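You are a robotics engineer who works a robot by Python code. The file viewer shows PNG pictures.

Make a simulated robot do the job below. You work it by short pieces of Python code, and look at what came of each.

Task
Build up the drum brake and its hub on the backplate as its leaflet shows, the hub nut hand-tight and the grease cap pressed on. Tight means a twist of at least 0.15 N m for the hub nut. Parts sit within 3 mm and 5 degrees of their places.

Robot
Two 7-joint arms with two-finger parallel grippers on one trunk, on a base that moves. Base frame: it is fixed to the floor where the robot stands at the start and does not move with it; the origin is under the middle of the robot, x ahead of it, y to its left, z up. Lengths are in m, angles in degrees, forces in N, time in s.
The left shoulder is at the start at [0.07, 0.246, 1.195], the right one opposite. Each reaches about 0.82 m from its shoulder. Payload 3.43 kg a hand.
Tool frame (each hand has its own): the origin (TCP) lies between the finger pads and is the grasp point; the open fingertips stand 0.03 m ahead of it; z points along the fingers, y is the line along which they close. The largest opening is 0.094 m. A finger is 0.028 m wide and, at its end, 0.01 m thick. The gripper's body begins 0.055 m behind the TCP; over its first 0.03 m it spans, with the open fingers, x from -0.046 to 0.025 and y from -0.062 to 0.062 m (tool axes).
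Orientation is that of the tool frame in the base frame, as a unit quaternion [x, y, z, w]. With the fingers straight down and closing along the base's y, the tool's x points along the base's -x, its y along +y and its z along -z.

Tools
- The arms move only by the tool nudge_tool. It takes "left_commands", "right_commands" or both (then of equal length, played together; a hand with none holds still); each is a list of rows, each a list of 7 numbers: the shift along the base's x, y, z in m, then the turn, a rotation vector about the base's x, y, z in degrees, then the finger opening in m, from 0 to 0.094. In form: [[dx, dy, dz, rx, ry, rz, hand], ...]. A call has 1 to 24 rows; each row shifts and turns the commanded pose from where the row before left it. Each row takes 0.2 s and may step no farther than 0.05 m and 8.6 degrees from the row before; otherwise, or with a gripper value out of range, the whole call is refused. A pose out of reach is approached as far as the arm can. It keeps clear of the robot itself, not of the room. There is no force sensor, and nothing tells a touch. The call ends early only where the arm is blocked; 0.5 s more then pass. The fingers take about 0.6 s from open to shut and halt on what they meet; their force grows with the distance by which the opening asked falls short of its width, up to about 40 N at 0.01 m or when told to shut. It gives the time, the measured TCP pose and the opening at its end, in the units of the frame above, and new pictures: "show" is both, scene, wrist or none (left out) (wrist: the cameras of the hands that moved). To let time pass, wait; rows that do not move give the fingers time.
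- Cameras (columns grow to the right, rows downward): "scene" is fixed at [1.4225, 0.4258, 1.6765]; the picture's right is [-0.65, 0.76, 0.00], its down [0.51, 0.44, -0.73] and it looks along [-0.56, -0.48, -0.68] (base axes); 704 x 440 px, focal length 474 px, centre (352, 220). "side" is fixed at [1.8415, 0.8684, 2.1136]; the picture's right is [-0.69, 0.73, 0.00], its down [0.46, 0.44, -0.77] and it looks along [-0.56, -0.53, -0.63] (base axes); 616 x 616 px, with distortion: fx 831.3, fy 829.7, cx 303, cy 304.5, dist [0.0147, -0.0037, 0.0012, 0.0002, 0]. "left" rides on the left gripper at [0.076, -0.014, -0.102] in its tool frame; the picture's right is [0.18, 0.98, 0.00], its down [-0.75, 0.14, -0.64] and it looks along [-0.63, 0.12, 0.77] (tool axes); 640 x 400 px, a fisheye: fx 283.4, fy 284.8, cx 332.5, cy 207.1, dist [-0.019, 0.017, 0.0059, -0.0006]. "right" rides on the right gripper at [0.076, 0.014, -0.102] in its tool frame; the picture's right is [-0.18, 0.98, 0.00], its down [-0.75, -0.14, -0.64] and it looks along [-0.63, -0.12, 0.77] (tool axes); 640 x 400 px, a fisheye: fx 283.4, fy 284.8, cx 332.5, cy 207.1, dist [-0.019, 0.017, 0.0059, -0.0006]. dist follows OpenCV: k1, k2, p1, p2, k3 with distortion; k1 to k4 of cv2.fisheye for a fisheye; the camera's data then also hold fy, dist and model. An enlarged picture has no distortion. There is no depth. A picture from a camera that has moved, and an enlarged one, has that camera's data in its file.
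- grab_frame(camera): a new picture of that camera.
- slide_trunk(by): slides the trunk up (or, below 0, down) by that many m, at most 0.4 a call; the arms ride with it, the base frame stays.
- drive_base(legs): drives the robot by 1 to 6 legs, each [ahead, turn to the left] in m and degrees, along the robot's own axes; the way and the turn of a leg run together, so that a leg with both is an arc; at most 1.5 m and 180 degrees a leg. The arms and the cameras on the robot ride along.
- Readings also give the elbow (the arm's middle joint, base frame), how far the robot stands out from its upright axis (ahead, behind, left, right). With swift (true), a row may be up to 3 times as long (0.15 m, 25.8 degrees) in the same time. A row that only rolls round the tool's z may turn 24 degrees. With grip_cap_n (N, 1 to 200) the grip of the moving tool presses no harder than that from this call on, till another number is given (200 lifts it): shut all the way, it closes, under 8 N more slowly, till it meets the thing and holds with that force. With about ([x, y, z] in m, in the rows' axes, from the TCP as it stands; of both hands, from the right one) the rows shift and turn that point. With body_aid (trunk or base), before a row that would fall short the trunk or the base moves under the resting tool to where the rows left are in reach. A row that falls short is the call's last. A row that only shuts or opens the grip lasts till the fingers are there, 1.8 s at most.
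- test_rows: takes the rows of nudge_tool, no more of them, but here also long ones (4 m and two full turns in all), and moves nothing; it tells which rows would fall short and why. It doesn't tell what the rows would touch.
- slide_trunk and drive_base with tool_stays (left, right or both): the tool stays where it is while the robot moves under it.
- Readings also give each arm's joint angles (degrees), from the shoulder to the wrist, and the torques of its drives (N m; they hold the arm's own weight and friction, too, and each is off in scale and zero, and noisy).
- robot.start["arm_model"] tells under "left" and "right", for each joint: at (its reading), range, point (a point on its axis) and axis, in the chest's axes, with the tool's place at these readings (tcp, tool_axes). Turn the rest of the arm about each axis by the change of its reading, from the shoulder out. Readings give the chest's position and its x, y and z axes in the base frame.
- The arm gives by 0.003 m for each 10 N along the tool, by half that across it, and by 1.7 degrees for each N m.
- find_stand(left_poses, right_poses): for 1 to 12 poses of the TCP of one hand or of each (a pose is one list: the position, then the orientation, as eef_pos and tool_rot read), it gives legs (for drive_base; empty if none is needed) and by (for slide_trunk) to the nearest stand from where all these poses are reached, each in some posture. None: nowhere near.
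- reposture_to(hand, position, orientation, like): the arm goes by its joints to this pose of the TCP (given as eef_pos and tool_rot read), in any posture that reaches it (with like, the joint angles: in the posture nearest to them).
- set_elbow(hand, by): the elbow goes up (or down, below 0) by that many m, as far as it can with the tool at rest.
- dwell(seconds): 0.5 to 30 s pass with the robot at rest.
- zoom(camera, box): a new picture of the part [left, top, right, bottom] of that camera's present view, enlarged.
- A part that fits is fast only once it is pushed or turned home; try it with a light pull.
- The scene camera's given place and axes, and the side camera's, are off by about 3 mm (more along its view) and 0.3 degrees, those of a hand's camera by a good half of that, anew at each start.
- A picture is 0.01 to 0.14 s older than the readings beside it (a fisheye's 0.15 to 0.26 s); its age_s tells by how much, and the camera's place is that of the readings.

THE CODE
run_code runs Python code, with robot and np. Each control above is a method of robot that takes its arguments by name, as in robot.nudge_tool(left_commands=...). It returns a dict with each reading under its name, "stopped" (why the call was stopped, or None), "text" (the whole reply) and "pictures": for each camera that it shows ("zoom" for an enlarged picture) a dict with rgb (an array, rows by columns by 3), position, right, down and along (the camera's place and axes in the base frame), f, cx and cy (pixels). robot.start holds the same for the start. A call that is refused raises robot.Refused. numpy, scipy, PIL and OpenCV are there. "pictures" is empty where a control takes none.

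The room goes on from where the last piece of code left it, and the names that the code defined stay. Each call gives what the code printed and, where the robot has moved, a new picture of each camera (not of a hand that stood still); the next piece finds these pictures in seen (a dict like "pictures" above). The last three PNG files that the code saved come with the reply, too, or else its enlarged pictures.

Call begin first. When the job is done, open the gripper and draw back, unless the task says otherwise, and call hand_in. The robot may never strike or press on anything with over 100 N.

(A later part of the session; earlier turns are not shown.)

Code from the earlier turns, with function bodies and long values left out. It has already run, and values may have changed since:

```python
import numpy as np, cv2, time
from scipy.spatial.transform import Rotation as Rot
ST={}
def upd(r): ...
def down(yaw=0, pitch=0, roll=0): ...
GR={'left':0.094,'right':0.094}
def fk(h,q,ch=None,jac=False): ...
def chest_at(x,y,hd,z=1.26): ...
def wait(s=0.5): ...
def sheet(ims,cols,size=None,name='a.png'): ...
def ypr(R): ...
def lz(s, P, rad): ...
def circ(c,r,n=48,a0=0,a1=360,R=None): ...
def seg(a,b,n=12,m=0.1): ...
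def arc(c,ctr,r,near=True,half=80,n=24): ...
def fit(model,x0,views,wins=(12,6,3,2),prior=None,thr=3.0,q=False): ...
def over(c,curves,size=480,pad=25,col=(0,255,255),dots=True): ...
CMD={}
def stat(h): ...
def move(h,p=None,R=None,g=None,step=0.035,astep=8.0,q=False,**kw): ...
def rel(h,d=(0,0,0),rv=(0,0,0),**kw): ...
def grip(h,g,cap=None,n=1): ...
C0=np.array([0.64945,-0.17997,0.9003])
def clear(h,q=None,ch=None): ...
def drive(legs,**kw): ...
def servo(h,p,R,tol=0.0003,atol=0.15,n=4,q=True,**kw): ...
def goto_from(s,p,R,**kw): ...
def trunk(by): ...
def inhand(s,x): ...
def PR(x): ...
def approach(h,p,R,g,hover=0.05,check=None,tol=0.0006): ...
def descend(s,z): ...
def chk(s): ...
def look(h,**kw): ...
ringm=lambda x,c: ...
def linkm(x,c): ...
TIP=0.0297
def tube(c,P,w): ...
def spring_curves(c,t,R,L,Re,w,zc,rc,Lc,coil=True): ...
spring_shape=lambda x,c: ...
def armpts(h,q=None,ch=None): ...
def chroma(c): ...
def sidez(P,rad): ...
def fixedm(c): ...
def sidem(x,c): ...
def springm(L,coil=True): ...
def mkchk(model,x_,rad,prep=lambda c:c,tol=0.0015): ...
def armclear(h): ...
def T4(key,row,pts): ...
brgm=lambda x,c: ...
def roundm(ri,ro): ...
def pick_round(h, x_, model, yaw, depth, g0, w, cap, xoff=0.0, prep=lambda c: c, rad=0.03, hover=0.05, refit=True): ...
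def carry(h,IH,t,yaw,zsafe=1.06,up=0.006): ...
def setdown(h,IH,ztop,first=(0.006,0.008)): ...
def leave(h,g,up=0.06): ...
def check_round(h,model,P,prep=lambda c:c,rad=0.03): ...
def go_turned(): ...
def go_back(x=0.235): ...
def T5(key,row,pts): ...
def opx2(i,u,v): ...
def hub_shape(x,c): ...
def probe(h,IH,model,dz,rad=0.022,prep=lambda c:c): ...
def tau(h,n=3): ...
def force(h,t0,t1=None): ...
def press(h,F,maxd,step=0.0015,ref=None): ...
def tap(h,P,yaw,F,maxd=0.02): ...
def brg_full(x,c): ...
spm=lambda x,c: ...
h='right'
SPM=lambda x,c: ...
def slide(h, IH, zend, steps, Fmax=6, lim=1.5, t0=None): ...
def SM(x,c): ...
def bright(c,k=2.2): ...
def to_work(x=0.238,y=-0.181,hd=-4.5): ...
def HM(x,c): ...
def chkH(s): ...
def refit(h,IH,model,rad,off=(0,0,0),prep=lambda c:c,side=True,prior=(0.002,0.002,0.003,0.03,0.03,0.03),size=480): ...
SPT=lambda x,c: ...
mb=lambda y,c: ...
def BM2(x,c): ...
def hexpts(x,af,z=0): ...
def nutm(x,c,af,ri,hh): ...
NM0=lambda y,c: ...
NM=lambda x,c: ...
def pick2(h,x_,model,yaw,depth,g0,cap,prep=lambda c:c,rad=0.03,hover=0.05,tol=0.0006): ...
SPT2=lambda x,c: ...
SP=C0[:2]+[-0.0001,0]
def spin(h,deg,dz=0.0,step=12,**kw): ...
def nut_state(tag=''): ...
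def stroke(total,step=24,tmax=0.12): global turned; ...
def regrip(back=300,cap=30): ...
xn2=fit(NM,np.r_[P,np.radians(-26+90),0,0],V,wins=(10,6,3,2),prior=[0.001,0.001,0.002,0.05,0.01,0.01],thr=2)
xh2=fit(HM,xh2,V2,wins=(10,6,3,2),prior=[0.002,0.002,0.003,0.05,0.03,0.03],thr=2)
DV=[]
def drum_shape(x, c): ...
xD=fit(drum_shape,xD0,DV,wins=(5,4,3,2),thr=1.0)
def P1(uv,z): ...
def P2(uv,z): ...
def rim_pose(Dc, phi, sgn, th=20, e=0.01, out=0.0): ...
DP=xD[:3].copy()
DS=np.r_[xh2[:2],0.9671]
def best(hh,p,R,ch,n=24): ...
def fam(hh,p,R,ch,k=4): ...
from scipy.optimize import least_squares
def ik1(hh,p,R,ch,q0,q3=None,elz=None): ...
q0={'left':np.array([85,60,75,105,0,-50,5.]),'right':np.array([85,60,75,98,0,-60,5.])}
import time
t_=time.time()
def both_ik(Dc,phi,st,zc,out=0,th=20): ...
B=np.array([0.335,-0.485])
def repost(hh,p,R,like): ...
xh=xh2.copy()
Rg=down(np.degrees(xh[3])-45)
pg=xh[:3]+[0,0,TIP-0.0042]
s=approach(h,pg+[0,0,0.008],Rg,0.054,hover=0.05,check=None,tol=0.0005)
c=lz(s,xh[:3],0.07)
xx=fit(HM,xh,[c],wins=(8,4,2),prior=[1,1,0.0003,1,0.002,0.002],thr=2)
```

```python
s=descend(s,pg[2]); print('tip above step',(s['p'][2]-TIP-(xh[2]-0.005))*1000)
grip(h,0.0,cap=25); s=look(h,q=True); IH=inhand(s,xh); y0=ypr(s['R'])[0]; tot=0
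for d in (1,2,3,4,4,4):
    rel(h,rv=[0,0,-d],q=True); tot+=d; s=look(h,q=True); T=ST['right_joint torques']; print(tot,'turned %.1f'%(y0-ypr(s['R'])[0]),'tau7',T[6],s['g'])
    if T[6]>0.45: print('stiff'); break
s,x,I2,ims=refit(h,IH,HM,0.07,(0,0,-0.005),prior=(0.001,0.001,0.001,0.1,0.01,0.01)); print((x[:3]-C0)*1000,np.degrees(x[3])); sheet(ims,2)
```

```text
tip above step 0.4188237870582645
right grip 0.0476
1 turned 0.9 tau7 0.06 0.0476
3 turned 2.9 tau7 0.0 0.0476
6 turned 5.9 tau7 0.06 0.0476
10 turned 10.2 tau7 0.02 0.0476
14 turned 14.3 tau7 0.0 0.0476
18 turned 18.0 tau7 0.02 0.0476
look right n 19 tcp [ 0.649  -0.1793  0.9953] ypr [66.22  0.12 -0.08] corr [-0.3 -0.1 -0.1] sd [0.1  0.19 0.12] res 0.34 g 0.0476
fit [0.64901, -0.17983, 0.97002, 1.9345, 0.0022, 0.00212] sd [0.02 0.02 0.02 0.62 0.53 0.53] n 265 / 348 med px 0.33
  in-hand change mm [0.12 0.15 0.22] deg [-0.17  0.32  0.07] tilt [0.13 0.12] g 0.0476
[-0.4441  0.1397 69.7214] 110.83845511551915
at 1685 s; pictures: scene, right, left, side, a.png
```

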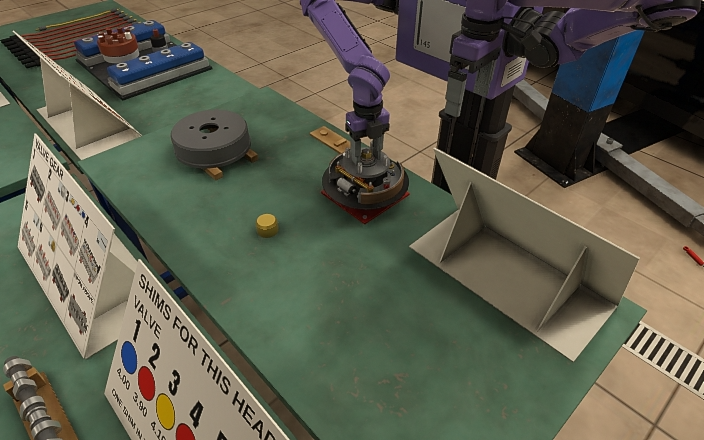

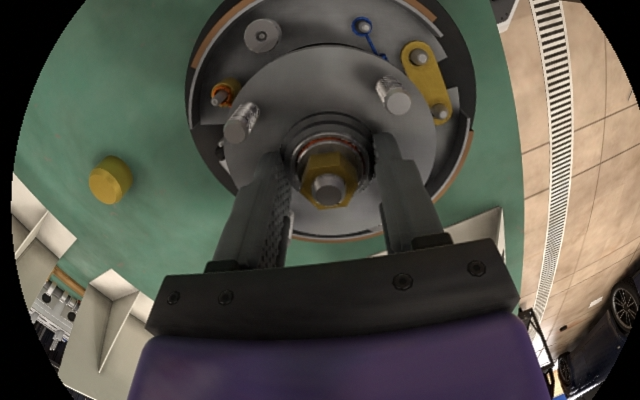

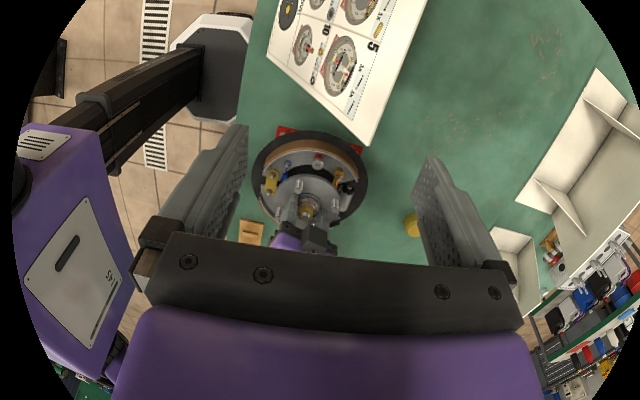

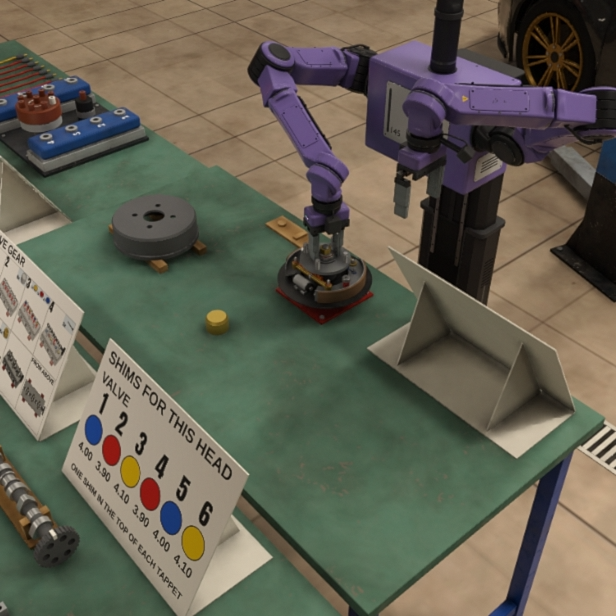

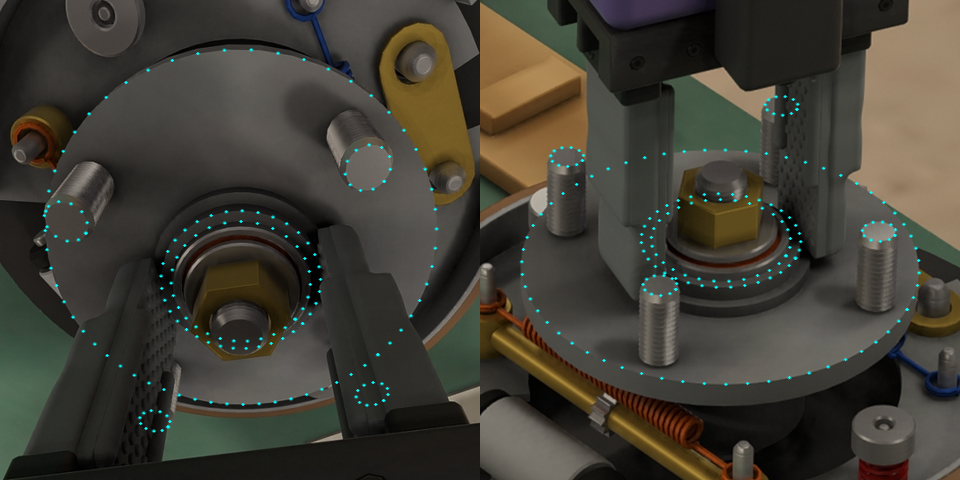

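```python
leave(h,0.056,up=0.10)
s=look(h); P=np.r_[SP,0.9893]; V=[lz(s,P-[0,0,0.005],0.03),sidez(P-[0,0,0.005],0.03)]
x=fit(NM,xn2,V,wins=(6,3,2),prior=[0.001,0.001,0.002,0.05,0.01,0.01],thr=2); print('nut',(x[:3]-C0)*1000,np.degrees(x[3]),np.degrees(xn2[3]))
P=np.r_[C0[:2],0.9700]; V2=[lz(s,P,0.07),sidez(P,0.075)]; xh2[3]=np.radians(110.84)
xh2=fit(HM,xh2,V2,wins=(10,6,3,2),prior=[0.002,0.002,0.003,0.05,0.03,0.03],thr=2); print('hub',(xh2[:3]-C0)*1000,np.degrees(xh2[3:]))
V3=[lz(s,C0+[0,0,0.03],0.125),sidez(C0+[0,0,0.02],0.125)]
m=lambda c:[circ(C0+[0,0,0.032],0.099,120),circ(C0,0.114,120)]
sheet([over(k,m(k),720,pad=10) for k in V3],2)
```

```text
right grip 0.0557
right grip 0.0937
look right n 22 tcp [ 0.6479 -0.1773  1.1276] ypr [66.26  0.16 -0.09] corr [ 0.  -0.6 -0.4] sd [0.27 0.25 0.13] res 0.29 g 0.0937
fit [0.64924, -0.17988, 0.98962, 1.12962, 0.00267, 0.02704] sd [0.01 0.01 0.02 2.44 1.62 1.38] n 157 / 192 med px 0.45
nut [-0.2101  0.0876 89.3184] 64.72218447281448 64.60917359276239
fit [0.64896, -0.17992, 0.96994, 1.93574, 0.00286, 0.00135] sd [0.01 0.01 0.02 0.6  0.5  0.5 ] n 310 / 348 med px 0.33
hub [-0.4901  0.0471 69.641 ] [110.9098   0.1638   0.0772]
at 1691 s; pictures: scene, right, left, side, a.png
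```

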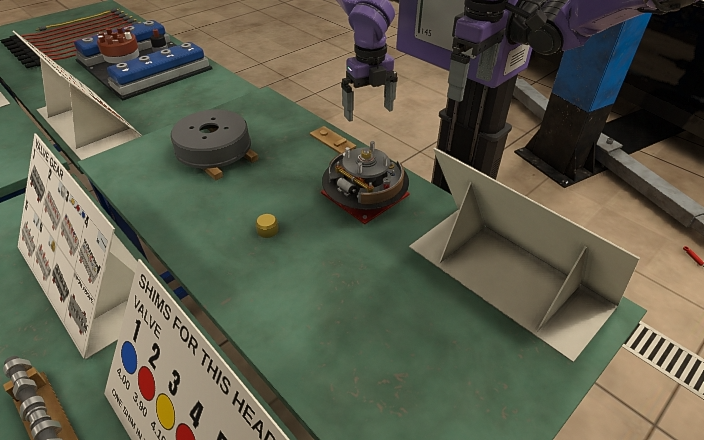

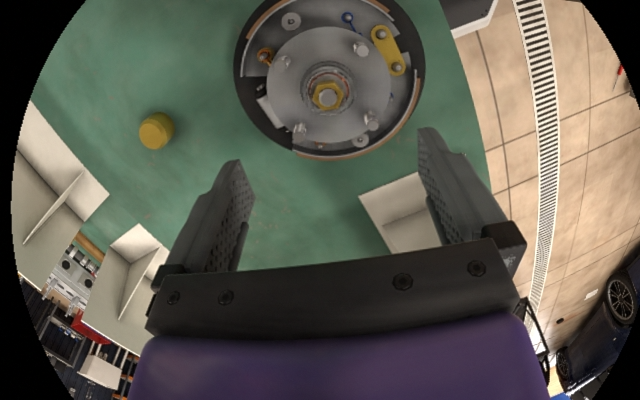

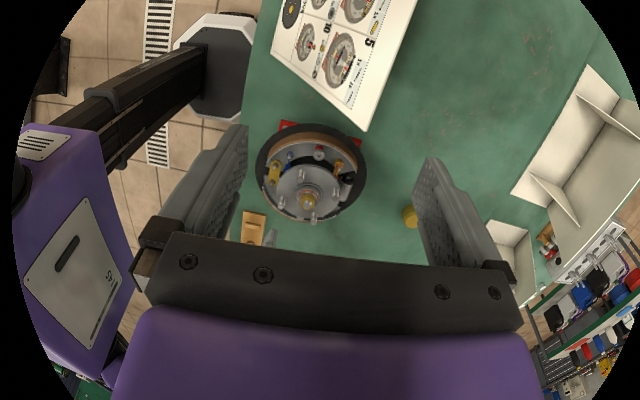

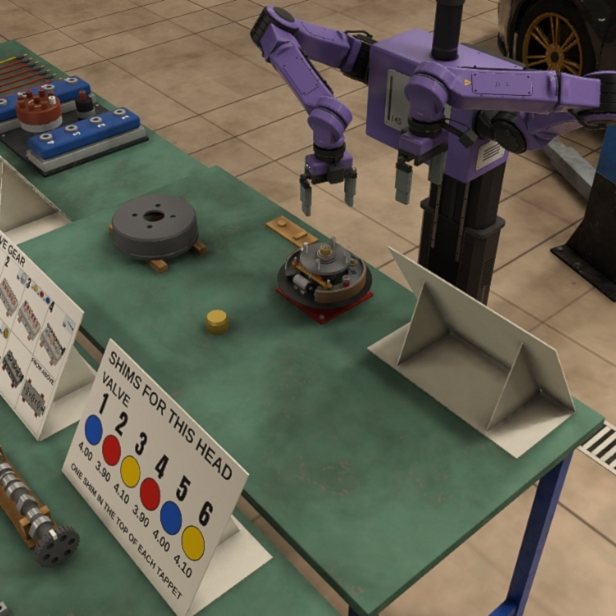

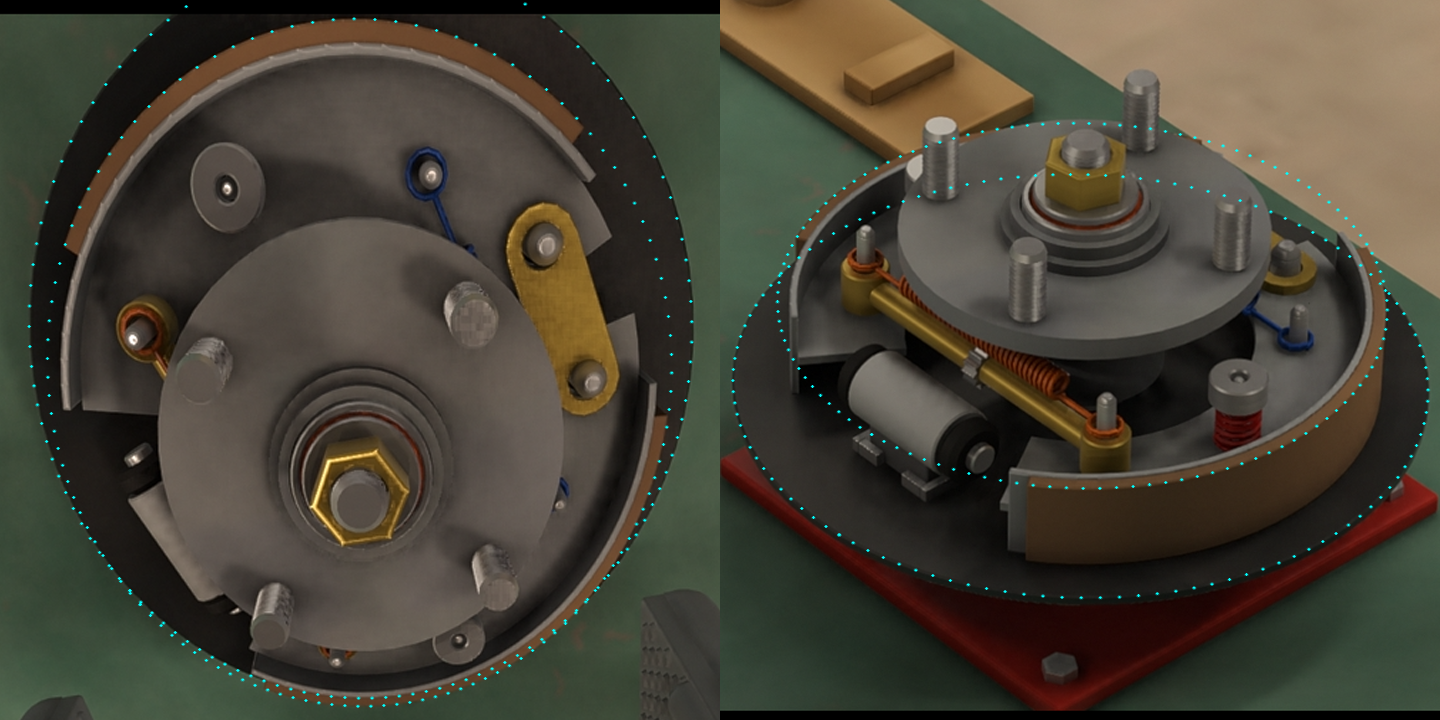

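```python
move(h,[0.60,-0.46,1.16],down(50),q=True)
B=np.array([0.32,-0.465])
x0,y0,h0=ST['robot x, y, heading']; a=np.degrees(np.arctan2(B[1]-y0,B[0]-x0)); d=np.hypot(B[1]-y0,B[0]-x0)
drive([[0,a-h0],[d,0],[0,-20-a]])
print(ST['robot x, y, heading'],ST['right_eef_pos'],ST['left_eef_pos'],ST['left_elbow'],clear('left'))
s=look('right')
st=ST['robot x, y, heading']; both_ik(DP,72,tuple(st),1.15); both_ik(DP,72,tuple(st),1.15,out=0.045)
```

```text
drive None [0.3236, -0.4687, -20.0] chest [0.3211, -0.4685, 1.2575]
[0.3236, -0.4687, -20.0] [0.6244, -0.8575, 1.1563] [0.819, -0.3657, 1.2745] [0.6325, -0.0885, 1.4254] [0.317 0.329 0.426]
look right n 14 tcp [ 0.6228 -0.8599  1.1581] ypr [33.71 -0.13  0.1 ] corr [-0.8 -2.2  1.3] sd [0.47 0.42 0.33] res 0.35 g 0.0937
   [ 0.791 -0.649  0.932] 72 (0.3236, -0.4687, -20.1) [98, 50, 50, 95, 23, -50, -16][0.158 0.158 0.451] [98, 49, 49, 89, 24, -60, -12][0.826 0.955 0.802]
   [ 0.791 -0.649  0.932] 72 (0.3236, -0.4687, -20.1) [99, 55, 48, 94, 22, -56, -13][0.134 0.134 0.423] [99, 52, 48, 86, 25, -67, -10][0.826 0.997 0.843]
at 1701 s; pictures: scene, right, left, side
```

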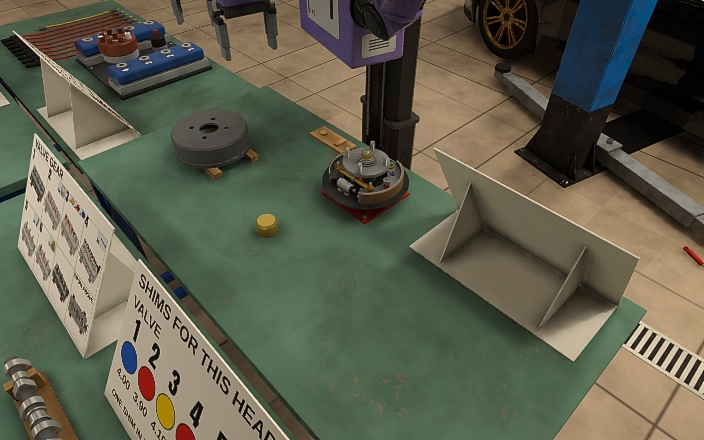

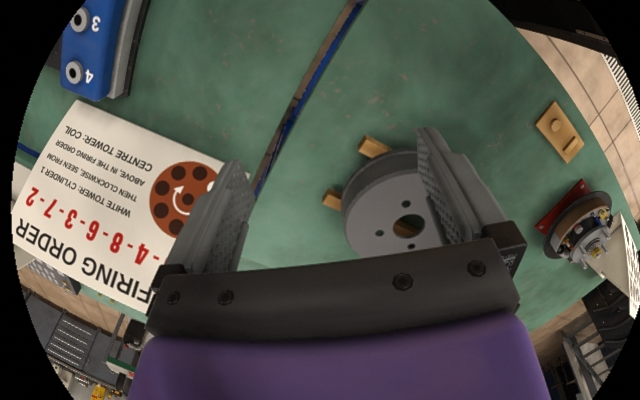

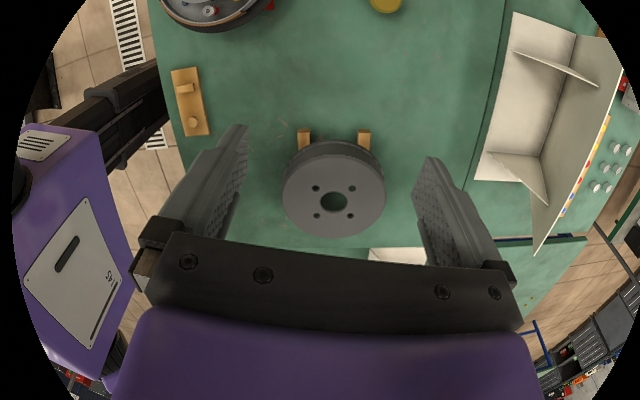

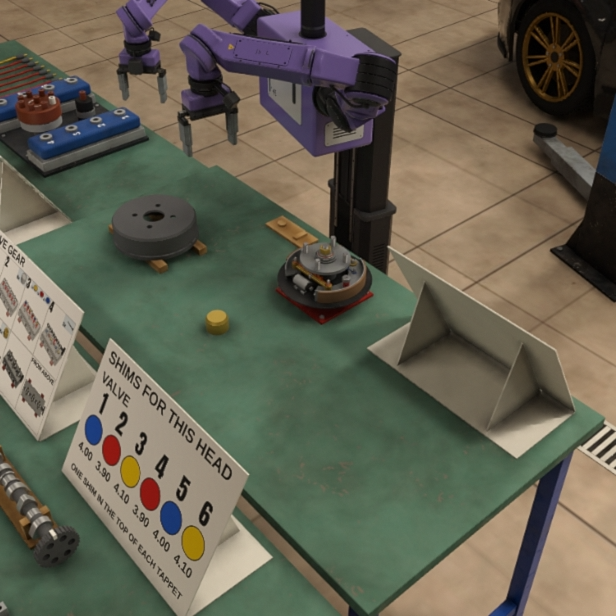

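```python
PH={'left':(72,-1),'right':(252,1)}
ch=chest_at(*st,z=1.2575)
for hh in ('right','left'):
    p,R,g=rim_pose(DP+[0,0,0.19],*PH[hh],out=0.04); q,e=ik1(hh,p,R,ch,q0[hh],elz=1.30); print(hh,p,np.round(q),e,clear(hh,q,ch))
    repost(hh,p,R,q); print(clear(hh))
for hh in ('right','left'):
    p,R,g=rim_pose(DP+[0,0,0.1075],*PH[hh],out=0.04); move(hh,p,R,g=0.080,step=0.02); print(clear(hh))
```

```text
right [ 0.7415 -0.8007  1.0999] [110.  57.  48.  93.  20. -67.   1.] 7.968641310518218e-05 [0.84  0.984 0.815]
right pos [ 0.7409 -0.8006  1.0998] ypr [-17.94  -0.07  70.04] err [-0.6  0.1 -0.1] g 0.0937 q [111  57  48  95  20 -66   1] el [ 0.38 -1.    1.3 ]
[0.841 0.982 0.812]
left [ 0.8399 -0.4977  1.0999] [111.  59.  48. 101.  17. -56.  -0.] 7.881773893338452e-05 [0.212 0.212 0.405]
left pos [ 0.8399 -0.498   1.1007] ypr [-18.29   0.15 -69.93] err [-0.  -0.3  0.8] g 0.0937 q [114  60  45 103  17 -55  -2] el [ 0.7  -0.09  1.31]
[0.214 0.214 0.398]
right pos [ 0.741  -0.803   1.0171] ypr [-18.08   0.11  70.13] err [-0.5 -2.3 -0.3] g 0.0798 q [ 98  53  49  88  23 -65 -11] el [ 0.41 -0.99  1.27]
[0.84  0.981 0.818]
left pos [ 0.8395 -0.499   1.0177] ypr [-18.22   0.29 -70.17] err [-0.4 -1.3  0.3] g 0.0797 q [100  56  47  97  21 -54 -15] el [ 0.72 -0.11  1.27]
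[0.198 0.198 0.395]
at 1708 s; pictures: scene, right, left, side
```

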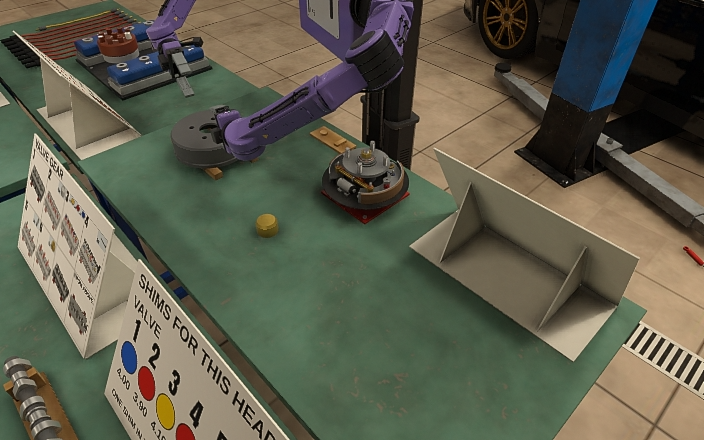

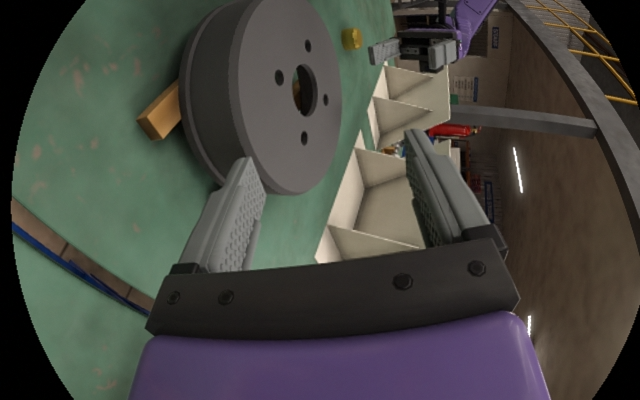

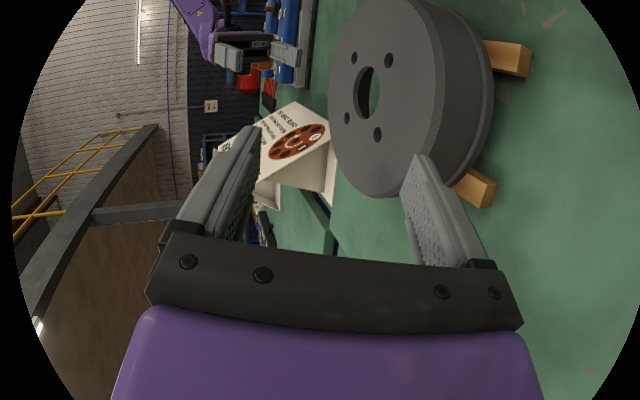

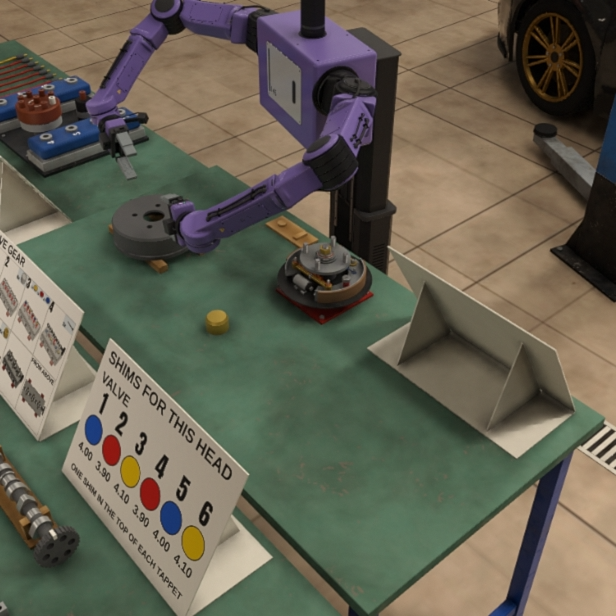

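```python
def DM(x,c):
    R=PR(x); f=lambda v:x[:3]+R.apply(v); cp=R.inv().apply(np.array(c['position'])-x[:3]); az=np.degrees(np.arctan2(cp[1],cp[0])); dist=np.hypot(cp[0],cp[1])
    out=[]
    def A(r,z,half,n=30): 
        a=np.radians(np.round(az)+np.linspace(-half,half,n)); return x[:3]+R.apply(np.c_[r*np.cos(a),r*np.sin(a),np.full(n,z)])
    if cp[2]>0.02:
        out+=[circ(x[:3],0.02785,36,R=R),circ(x[:3],0.10438,72,R=R)]+[circ(f([0.05018*np.cos(i*np.pi/2),0.05018*np.sin(i*np.pi/2),0]),0.0073,12,R=R) for i in range(4)]
    if dist>0.14:
        hf=np.degrees(np.arccos(0.113/dist))*0.85
        out+=[A(0.10825,-0.0061,hf),A(0.11267,-0.0503,hf),A(0.10825,-0.0503,hf),A(0.11267,-0.0613,hf)]
        if cp[2]<=0.02: out+=[A(0.10438,0,hf)]
    return out
print(type(circ(C0,0.1)),np.shape(circ(C0,0.1)),np.shape(arc(DV[0],C0,0.1)),np.shape(seg(C0,C0+0.1)))
```

```text
<class 'numpy.ndarray'> (48, 3) (24, 3) (12, 3)
at 1708 s; pictures: none, as the robot has not moved
```

```python
XD=np.r_[xD[:4],0,0]
trunk(-0.08); ims=[]
for hh in ('right','left'):
    s=look(hh); c=lz(s,DP-[0,0,0.03],0.11); x=fit(DM,XD,[c],wins=(10,6,3,2),prior=[0.004,0.004,0.004,0.02,0.01,0.01],thr=1.5); print(hh,'drum seen - true',((x-XD)[:3]*1000).round(2),np.degrees((x-XD)[3:]).round(2),'kin',ST[hh+'_eef_pos'])
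    ims.append(over(c,DM(x,c),640,pad=10))
sheet(ims,2); print(clear('left'),ST['left_elbow'])
```

```text
look right n 22 tcp [ 0.7399 -0.803   0.9384] ypr [-18.16  -0.    70.08] corr [-0.5  1.7 -1.4] sd [0.13 0.15 0.26] res 0.41 g 0.0798
fit [0.79076, -0.64891, 0.93248, -2.46337, 0.00028, 0.0007] sd [0.05 0.05 0.03 1.65 0.3  0.33] n 238 / 276 med px 0.10
right drum seen - true [0.05 0.29 0.  ] [-0.01  0.02  0.04] kin [0.7418, -0.8019, 0.9377]
look left n 18 tcp [ 0.8385 -0.4994  0.9392] ypr [-18.12   0.32 -69.92] corr [ 0.9 -1.4 -0.5] sd [0.13 0.09 0.12] res 0.39 g 0.0797
fit [0.79049, -0.64945, 0.93266, -2.46316, 0.00011, -0.00153] sd [0.03 0.06 0.03 1.75 0.28 0.34] n 241 / 276 med px 0.08
left drum seen - true [-0.22 -0.24  0.18] [ 0.    0.01 -0.09] kin [0.8393, -0.4974, 0.9393]
[0.143 0.143 0.409] [0.7219, -0.1092, 1.1902]
at 1711 s; pictures: scene, right, left, side, a.png
```

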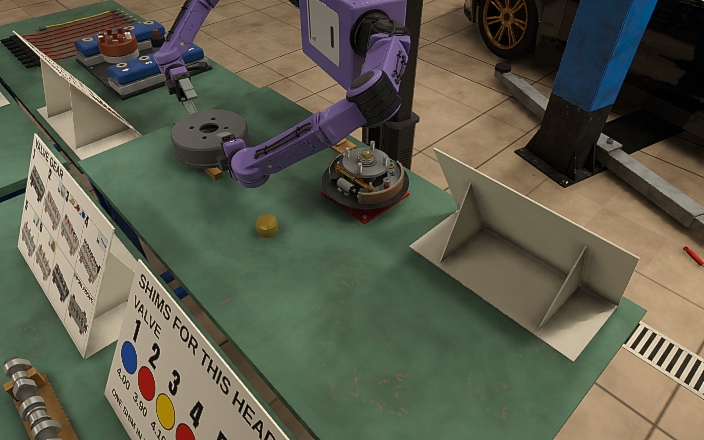

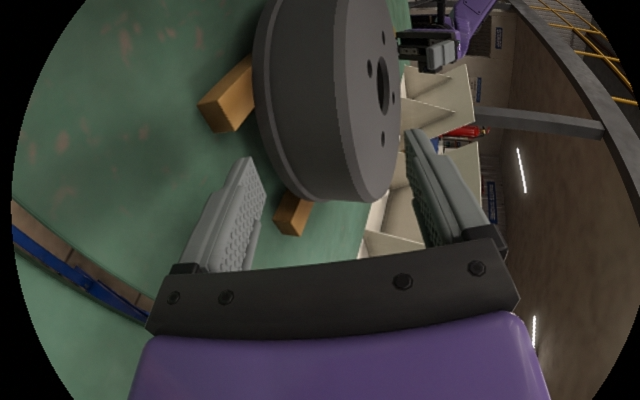

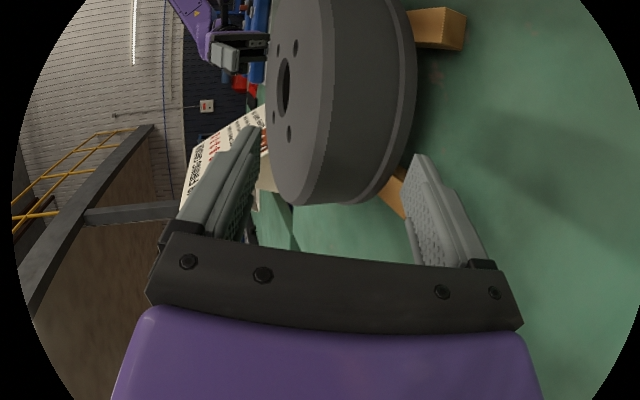

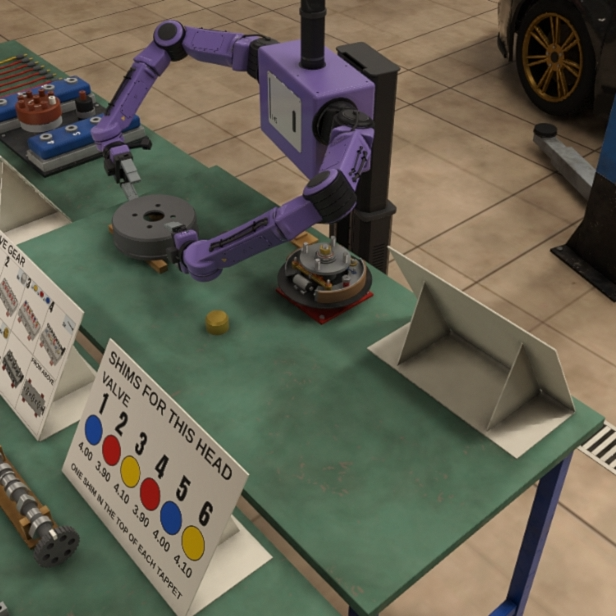

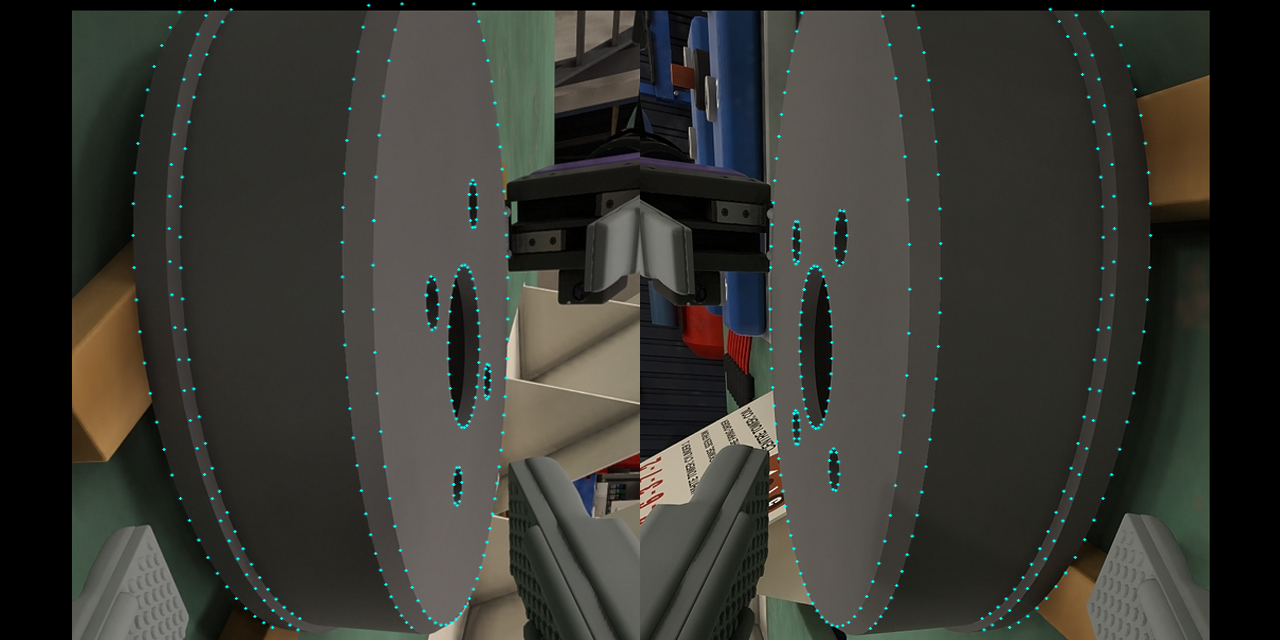

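```python
trunk(-0.0255)
def rim_open(hh,out,Dc=DP,ph=None):
    p,R,g=rim_pose(Dc,*(ph or PH[hh]),out=out); n=R.apply([0,PH[hh][1],0]); return p+n*0.0012,R
for hh in ('right','left'):
    s=look(hh); p,R=rim_open(hh,0.035); s=servo(hh,p,R,tol=0.001,atol=0.6,n=4)
    p,R=rim_open(hh,0.015); goto_from(s,p,R,step=0.007,q=True); s=servo(hh,p,R,tol=0.001,atol=0.6,n=4)
ims=[]
for hh in ('right','left'):
    s=look(hh); ims.append(lz(s,s['p']+s['R'].apply([0,0,0.025]),0.065))
sheet([np.rot90(ims[0]['rgb'],1),np.rot90(ims[1]['rgb'],-1)],2,(616,616)); print(clear('left'),ST['left_elbow'])
```

```text
look right n 15 tcp [ 0.7399 -0.8025  0.9127] ypr [-18.13   0.02  70.14] corr [-0.7  1.4 -1. ] sd [0.13 0.14 0.24] res 0.37 g 0.0798
  servo n 15 err mm [ 3.05  6.97 -1.56] deg [-0.12  0.06  0.15]
  servo n 15 err mm [ 0.15 -0.17 -0.31] deg [-0.11  0.05  0.15]
  servo n 18 err mm [-0.36  0.68 -0.7 ] deg [ 0.2  -0.43 -0.37]
look left n 13 tcp [ 0.838  -0.4995  0.9135] ypr [-18.09   0.34 -69.93] corr [ 0.8 -1.7  0.9] sd [0.14 0.11 0.15] res 0.43 g 0.0797
  servo n 13 err mm [ 0.2  -3.18 -2.27] deg [0.05 0.34 0.13]
  servo n 13 err mm [ 0.09 -0.47 -1.08] deg [-0.02 -0.4   0.12]
  servo n 13 err mm [-0.26  0.42  0.22] deg [ 0.05  0.36 -0.35]
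  servo n 12 err mm [0.14 0.26 0.66] deg [-0.02 -0.38  0.1 ]
look right n 18 tcp [ 0.7497 -0.7773  0.9117] ypr [-17.65  -0.32  69.69] corr [-1.2  0.9 -0.9] sd [0.11 0.09 0.19] res 0.49 g 0.0798
look left n 12 tcp [ 0.8322 -0.5219  0.9103] ypr [-18.1   -0.38 -70.11] corr [ 0.9 -0.8 -0.1] sd [0.12 0.1  0.13] res 0.61 g 0.0797
[0.144 0.144 0.434] [0.7305, -0.1219, 1.1631]
at 1721 s; pictures: scene, right, left, side, a.png
```

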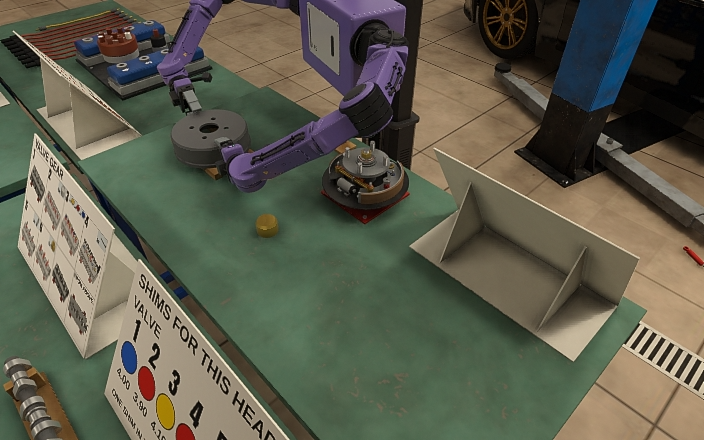

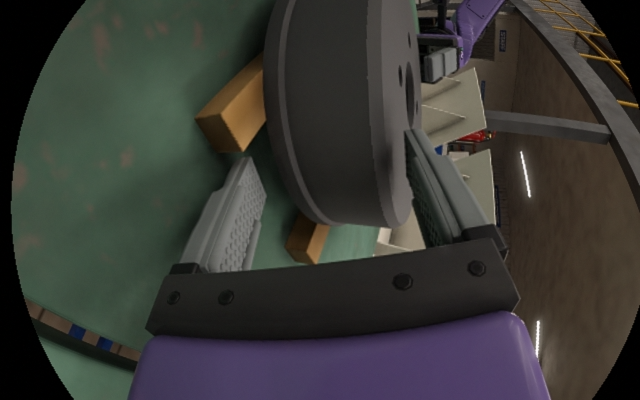

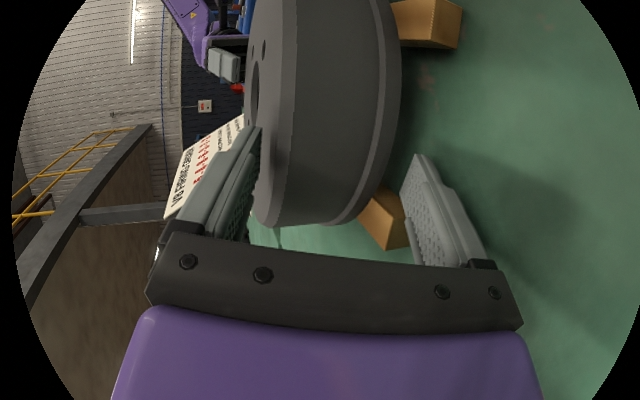

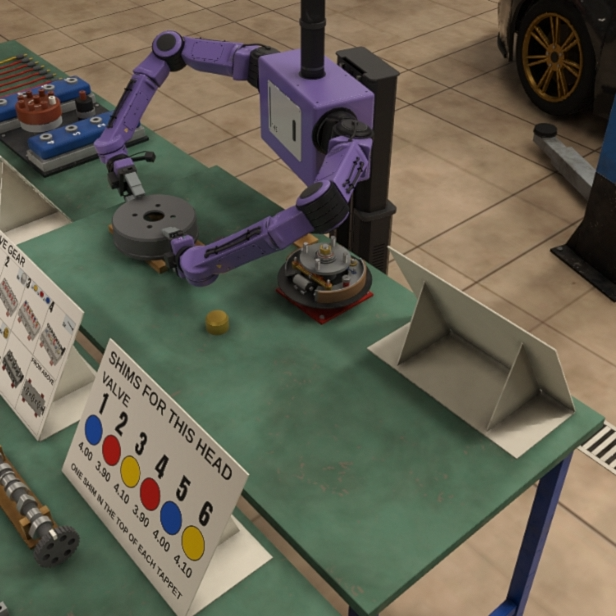

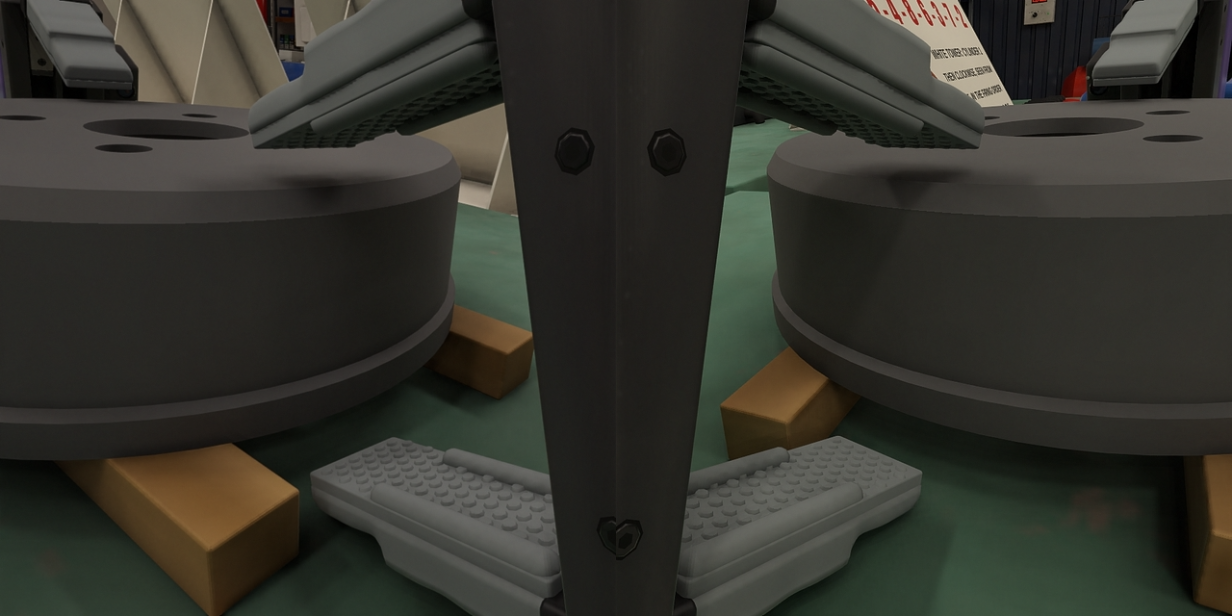

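```python
def rimgeo(hh,s,x):
    # lower and upper pad tips in the drum's frame (r, z above the drum's bottom, azimuth)
    o=[]
    for k in (-1,1):
        P=PR(x).inv().apply(s['p']+s['R'].apply([0,k*PH[hh][1]*s['g']/2,TIP])-x[:3]); o+=[np.hypot(P[0],P[1])*1000,(P[2]+0.0615)*1000]
    return np.round(o+[np.degrees(np.arctan2(P[1],P[0])+x[3])%360],1)
for hh in ('right','left'):
    s=look(hh,q=True); p,R=rim_open(hh,0.0); goto_from(s,p,R,step=0.005,q=True); s=servo(hh,p,R,tol=0.0008,atol=0.6,n=4)
ims=[]
for hh in ('right','left'):
    s=look(hh); c=lz(s,s['p']+s['R'].apply([0,0,0.035]),0.075); x=fit(DM,XD,[c],wins=(6,3,2),prior=[0.002,0.002,0.002,0.01,0.005,0.005],thr=1.5,q=True); print(((x-XD)[:3]*1000).round(2),rimgeo(hh,s,XD)); ims.append(c)
TD0={hh:tau(hh,2) for hh in PH}
sheet([np.rot90(ims[0]['rgb'],1),np.rot90(ims[1]['rgb'],-1)],2,(616,616))
```

```text
servo n 17 err mm [0.75 0.77 1.99] deg [0.19 0.1  0.17]
  servo n 16 err mm [ 0.07 -0.38  0.24] deg [-0.49  0.22  0.2 ]
  servo n 12 err mm [ 0.63 -0.49 -0.01] deg [-0.35 -0.06  0.18]
look right n 17 tcp [ 0.7542 -0.7618  0.9107] ypr [-18.17   0.05  70.55] corr [-0.3  1.   0.3] sd [0.11 0.06 0.16] res 0.41 g 0.0798
[-0.02  0.52 -0.17] [103.7  -7.8  77.1  67.5 252.1]
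look left n 12 tcp [ 0.8268 -0.5355  0.9111] ypr [-18.14  -0.15 -69.69] corr [-0.1 -1.2  0.4] sd [0.11 0.09 0.12] res 0.30 g 0.0797
[-0.35 -0.47 -0.02] [105.3  -7.6  77.6  67.2  72.6]
at 1730 s; pictures: scene, right, left, side, a.png
```

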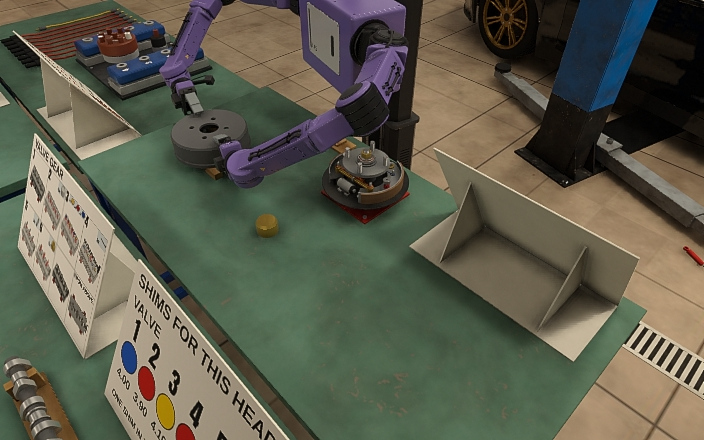

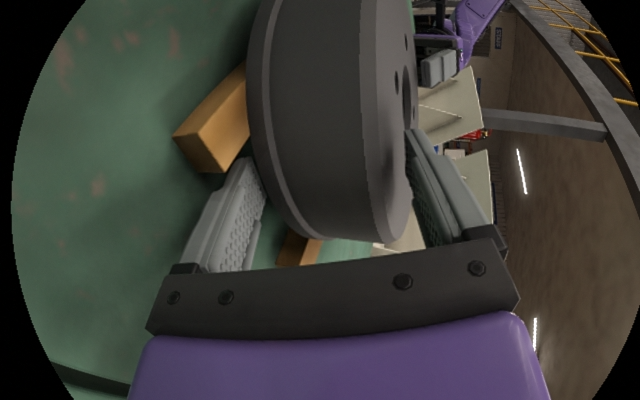

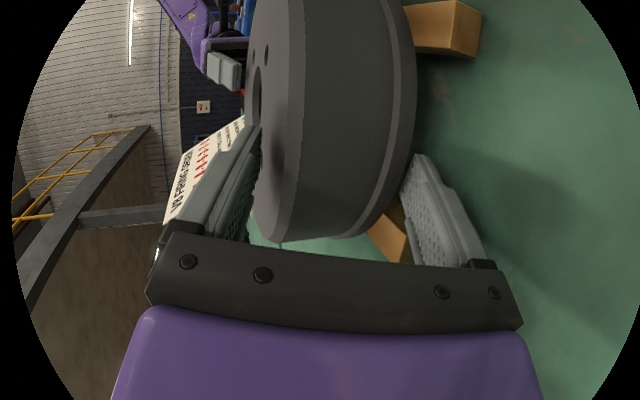

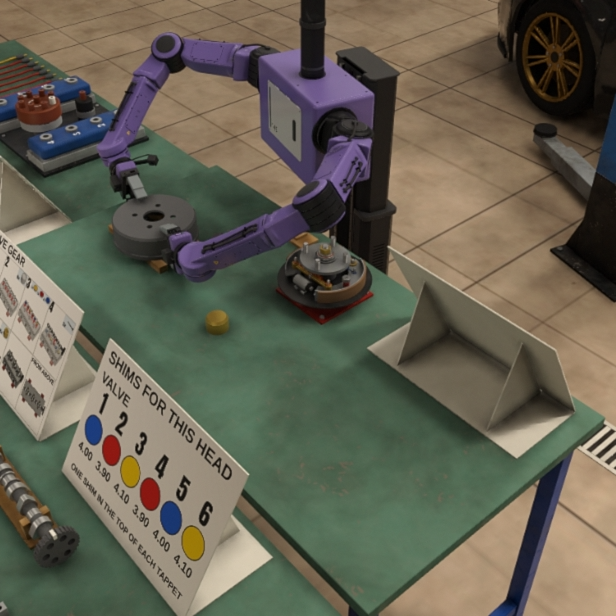

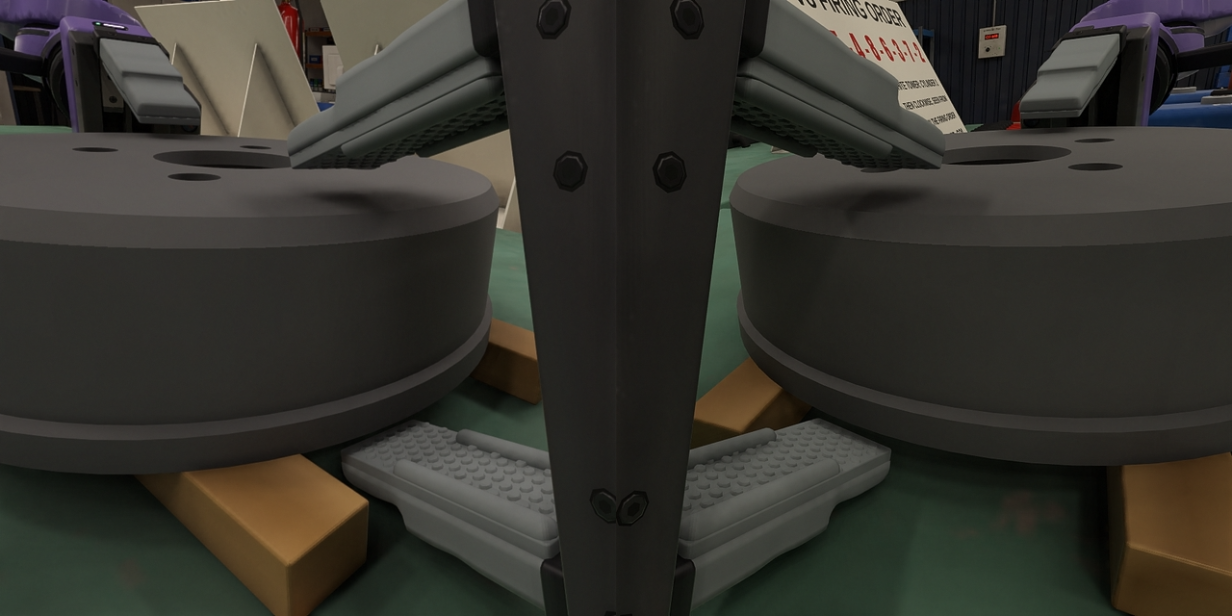

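```python
print(GR)
def send2(L,Rr,**kw):
    r=upd(robot.nudge_tool(left_commands=[[float(v) for v in row] for row in L],right_commands=[[float(v) for v in row] for row in Rr],**kw))
    for hh,rows in (('left',L),('right',Rr)):
        p,R=CMD[hh]
        for row in rows: p=p+np.array(row[:3]); R=Rot.from_rotvec(row[3:6],degrees=True)*R
        CMD[hh]=(p,R); GR[hh]=rows[-1][6]
    if r['stopped']: print('STOPPED',r['stopped'])
    if 'out of reach' in r['text']: print('REACH',[l for l in r['text'].split('\n') if 'out of reach' in l])
    return r
def drum_state(x0,show_=False,prior=(0.004,0.004,0.004,0.02,0.02,0.02),wins=(10,5,3,2)):
    S2={hh:look(hh,q=True) for hh in PH}; V=[lz(S2[hh],S2[hh]['p']+S2[hh]['R'].apply([0,0,0.035]),0.075) for hh in PH]+[sidez(x0[:3]-[0,0,0.02],0.13)]
    x=fit(DM,x0,V,wins=wins,prior=list(prior),thr=1.5,q=True)
    print('  drum',x[:3].round(4),'yaw %.2f'%np.degrees(x[3]),'tilt',np.degrees(x[4:]).round(2),*[(hh,S2[hh]['n'],S2[hh]['g'],rimgeo(hh,S2[hh],x).tolist()) for hh in PH])
    if show_: sheet([np.rot90(over(V[0],DM(x,V[0]),480,pad=0),-1),np.rot90(over(V[1],DM(x,V[1]),480,pad=0),1),over(V[2],DM(x,V[2]),480,pad=10)],3,(480,480))
    return x,S2
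def forces(T0): 
    wait(0.5); return {hh:force(hh,T0[hh]).round(1).tolist() for hh in PH}
z6=[0,0,0,0,0,0]
send2([z6+[0.0]],[z6+[0.0]],grip_cap_n=32); wait(1); xd,S2=drum_state(XD); print(forces(TD0))
for d in (0.002,0.002,0.002,0.003):
    trunk(d); wait(0.5); print(forces(TD0)); xd,S2=drum_state(xd,True)
    if xd[2]>XD[2]+0.003: break
```

```text
{'left': 0.08, 'right': 0.08}
  drum [ 0.7907 -0.6491  0.9325] yaw -141.14 tilt [0.1  0.01] ('left', 12, 0.0675, [103.0, -2.5, 80.4, 61.1, 72.6]) ('right', 17, 0.068, [102.3, -2.8, 79.5, 61.3, 252.2])
{'left': [0.8, -1.2, 6.7], 'right': [3.1, 0.6, 3.5]}
{'left': [0.4, -3.4, 11.7], 'right': [1.0, 1.5, 10.3]}
  drum [ 0.7909 -0.6493  0.9325] yaw -141.10 tilt [ 0.08 -0.01] ('left', 12, 0.0674, [103.4, -2.4, 80.7, 61.0, 72.5]) ('right', 17, 0.068, [102.5, -2.7, 79.9, 61.4, 252.2])
{'left': [-1.1, -0.9, 17.7], 'right': [1.5, 3.8, 14.0]}
  drum [ 0.7926 -0.6503  0.9325] yaw -141.05 tilt [0.07 0.02] ('left', 11, 0.0673, [103.6, -2.3, 80.9, 61.0, 72.6]) ('right', 14, 0.068, [102.6, -2.7, 79.9, 61.4, 252.3])
{'left': [-1.8, -2.6, 19.4], 'right': [1.1, 5.1, 15.1]}
  drum [ 0.7931 -0.6504  0.9338] yaw -141.13 tilt [0.04 0.12] ('left', 12, 0.0673, [103.5, -2.3, 80.8, 61.1, 72.5]) ('right', 15, 0.068, [102.9, -2.6, 80.1, 61.5, 252.2])
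{'left': [-3.0, 0.0, 20.5], 'right': [0.1, 3.8, 15.9]}
  drum [ 0.7929 -0.6502  0.9358] yaw -141.02 tilt [0.04 0.13] ('left', 12, 0.0673, [103.4, -2.4, 80.8, 61.0, 72.7]) ('right', 15, 0.068, [102.5, -2.8, 79.8, 61.3, 252.3])
at 1744 s; pictures: scene, right, left, side, a.png
```

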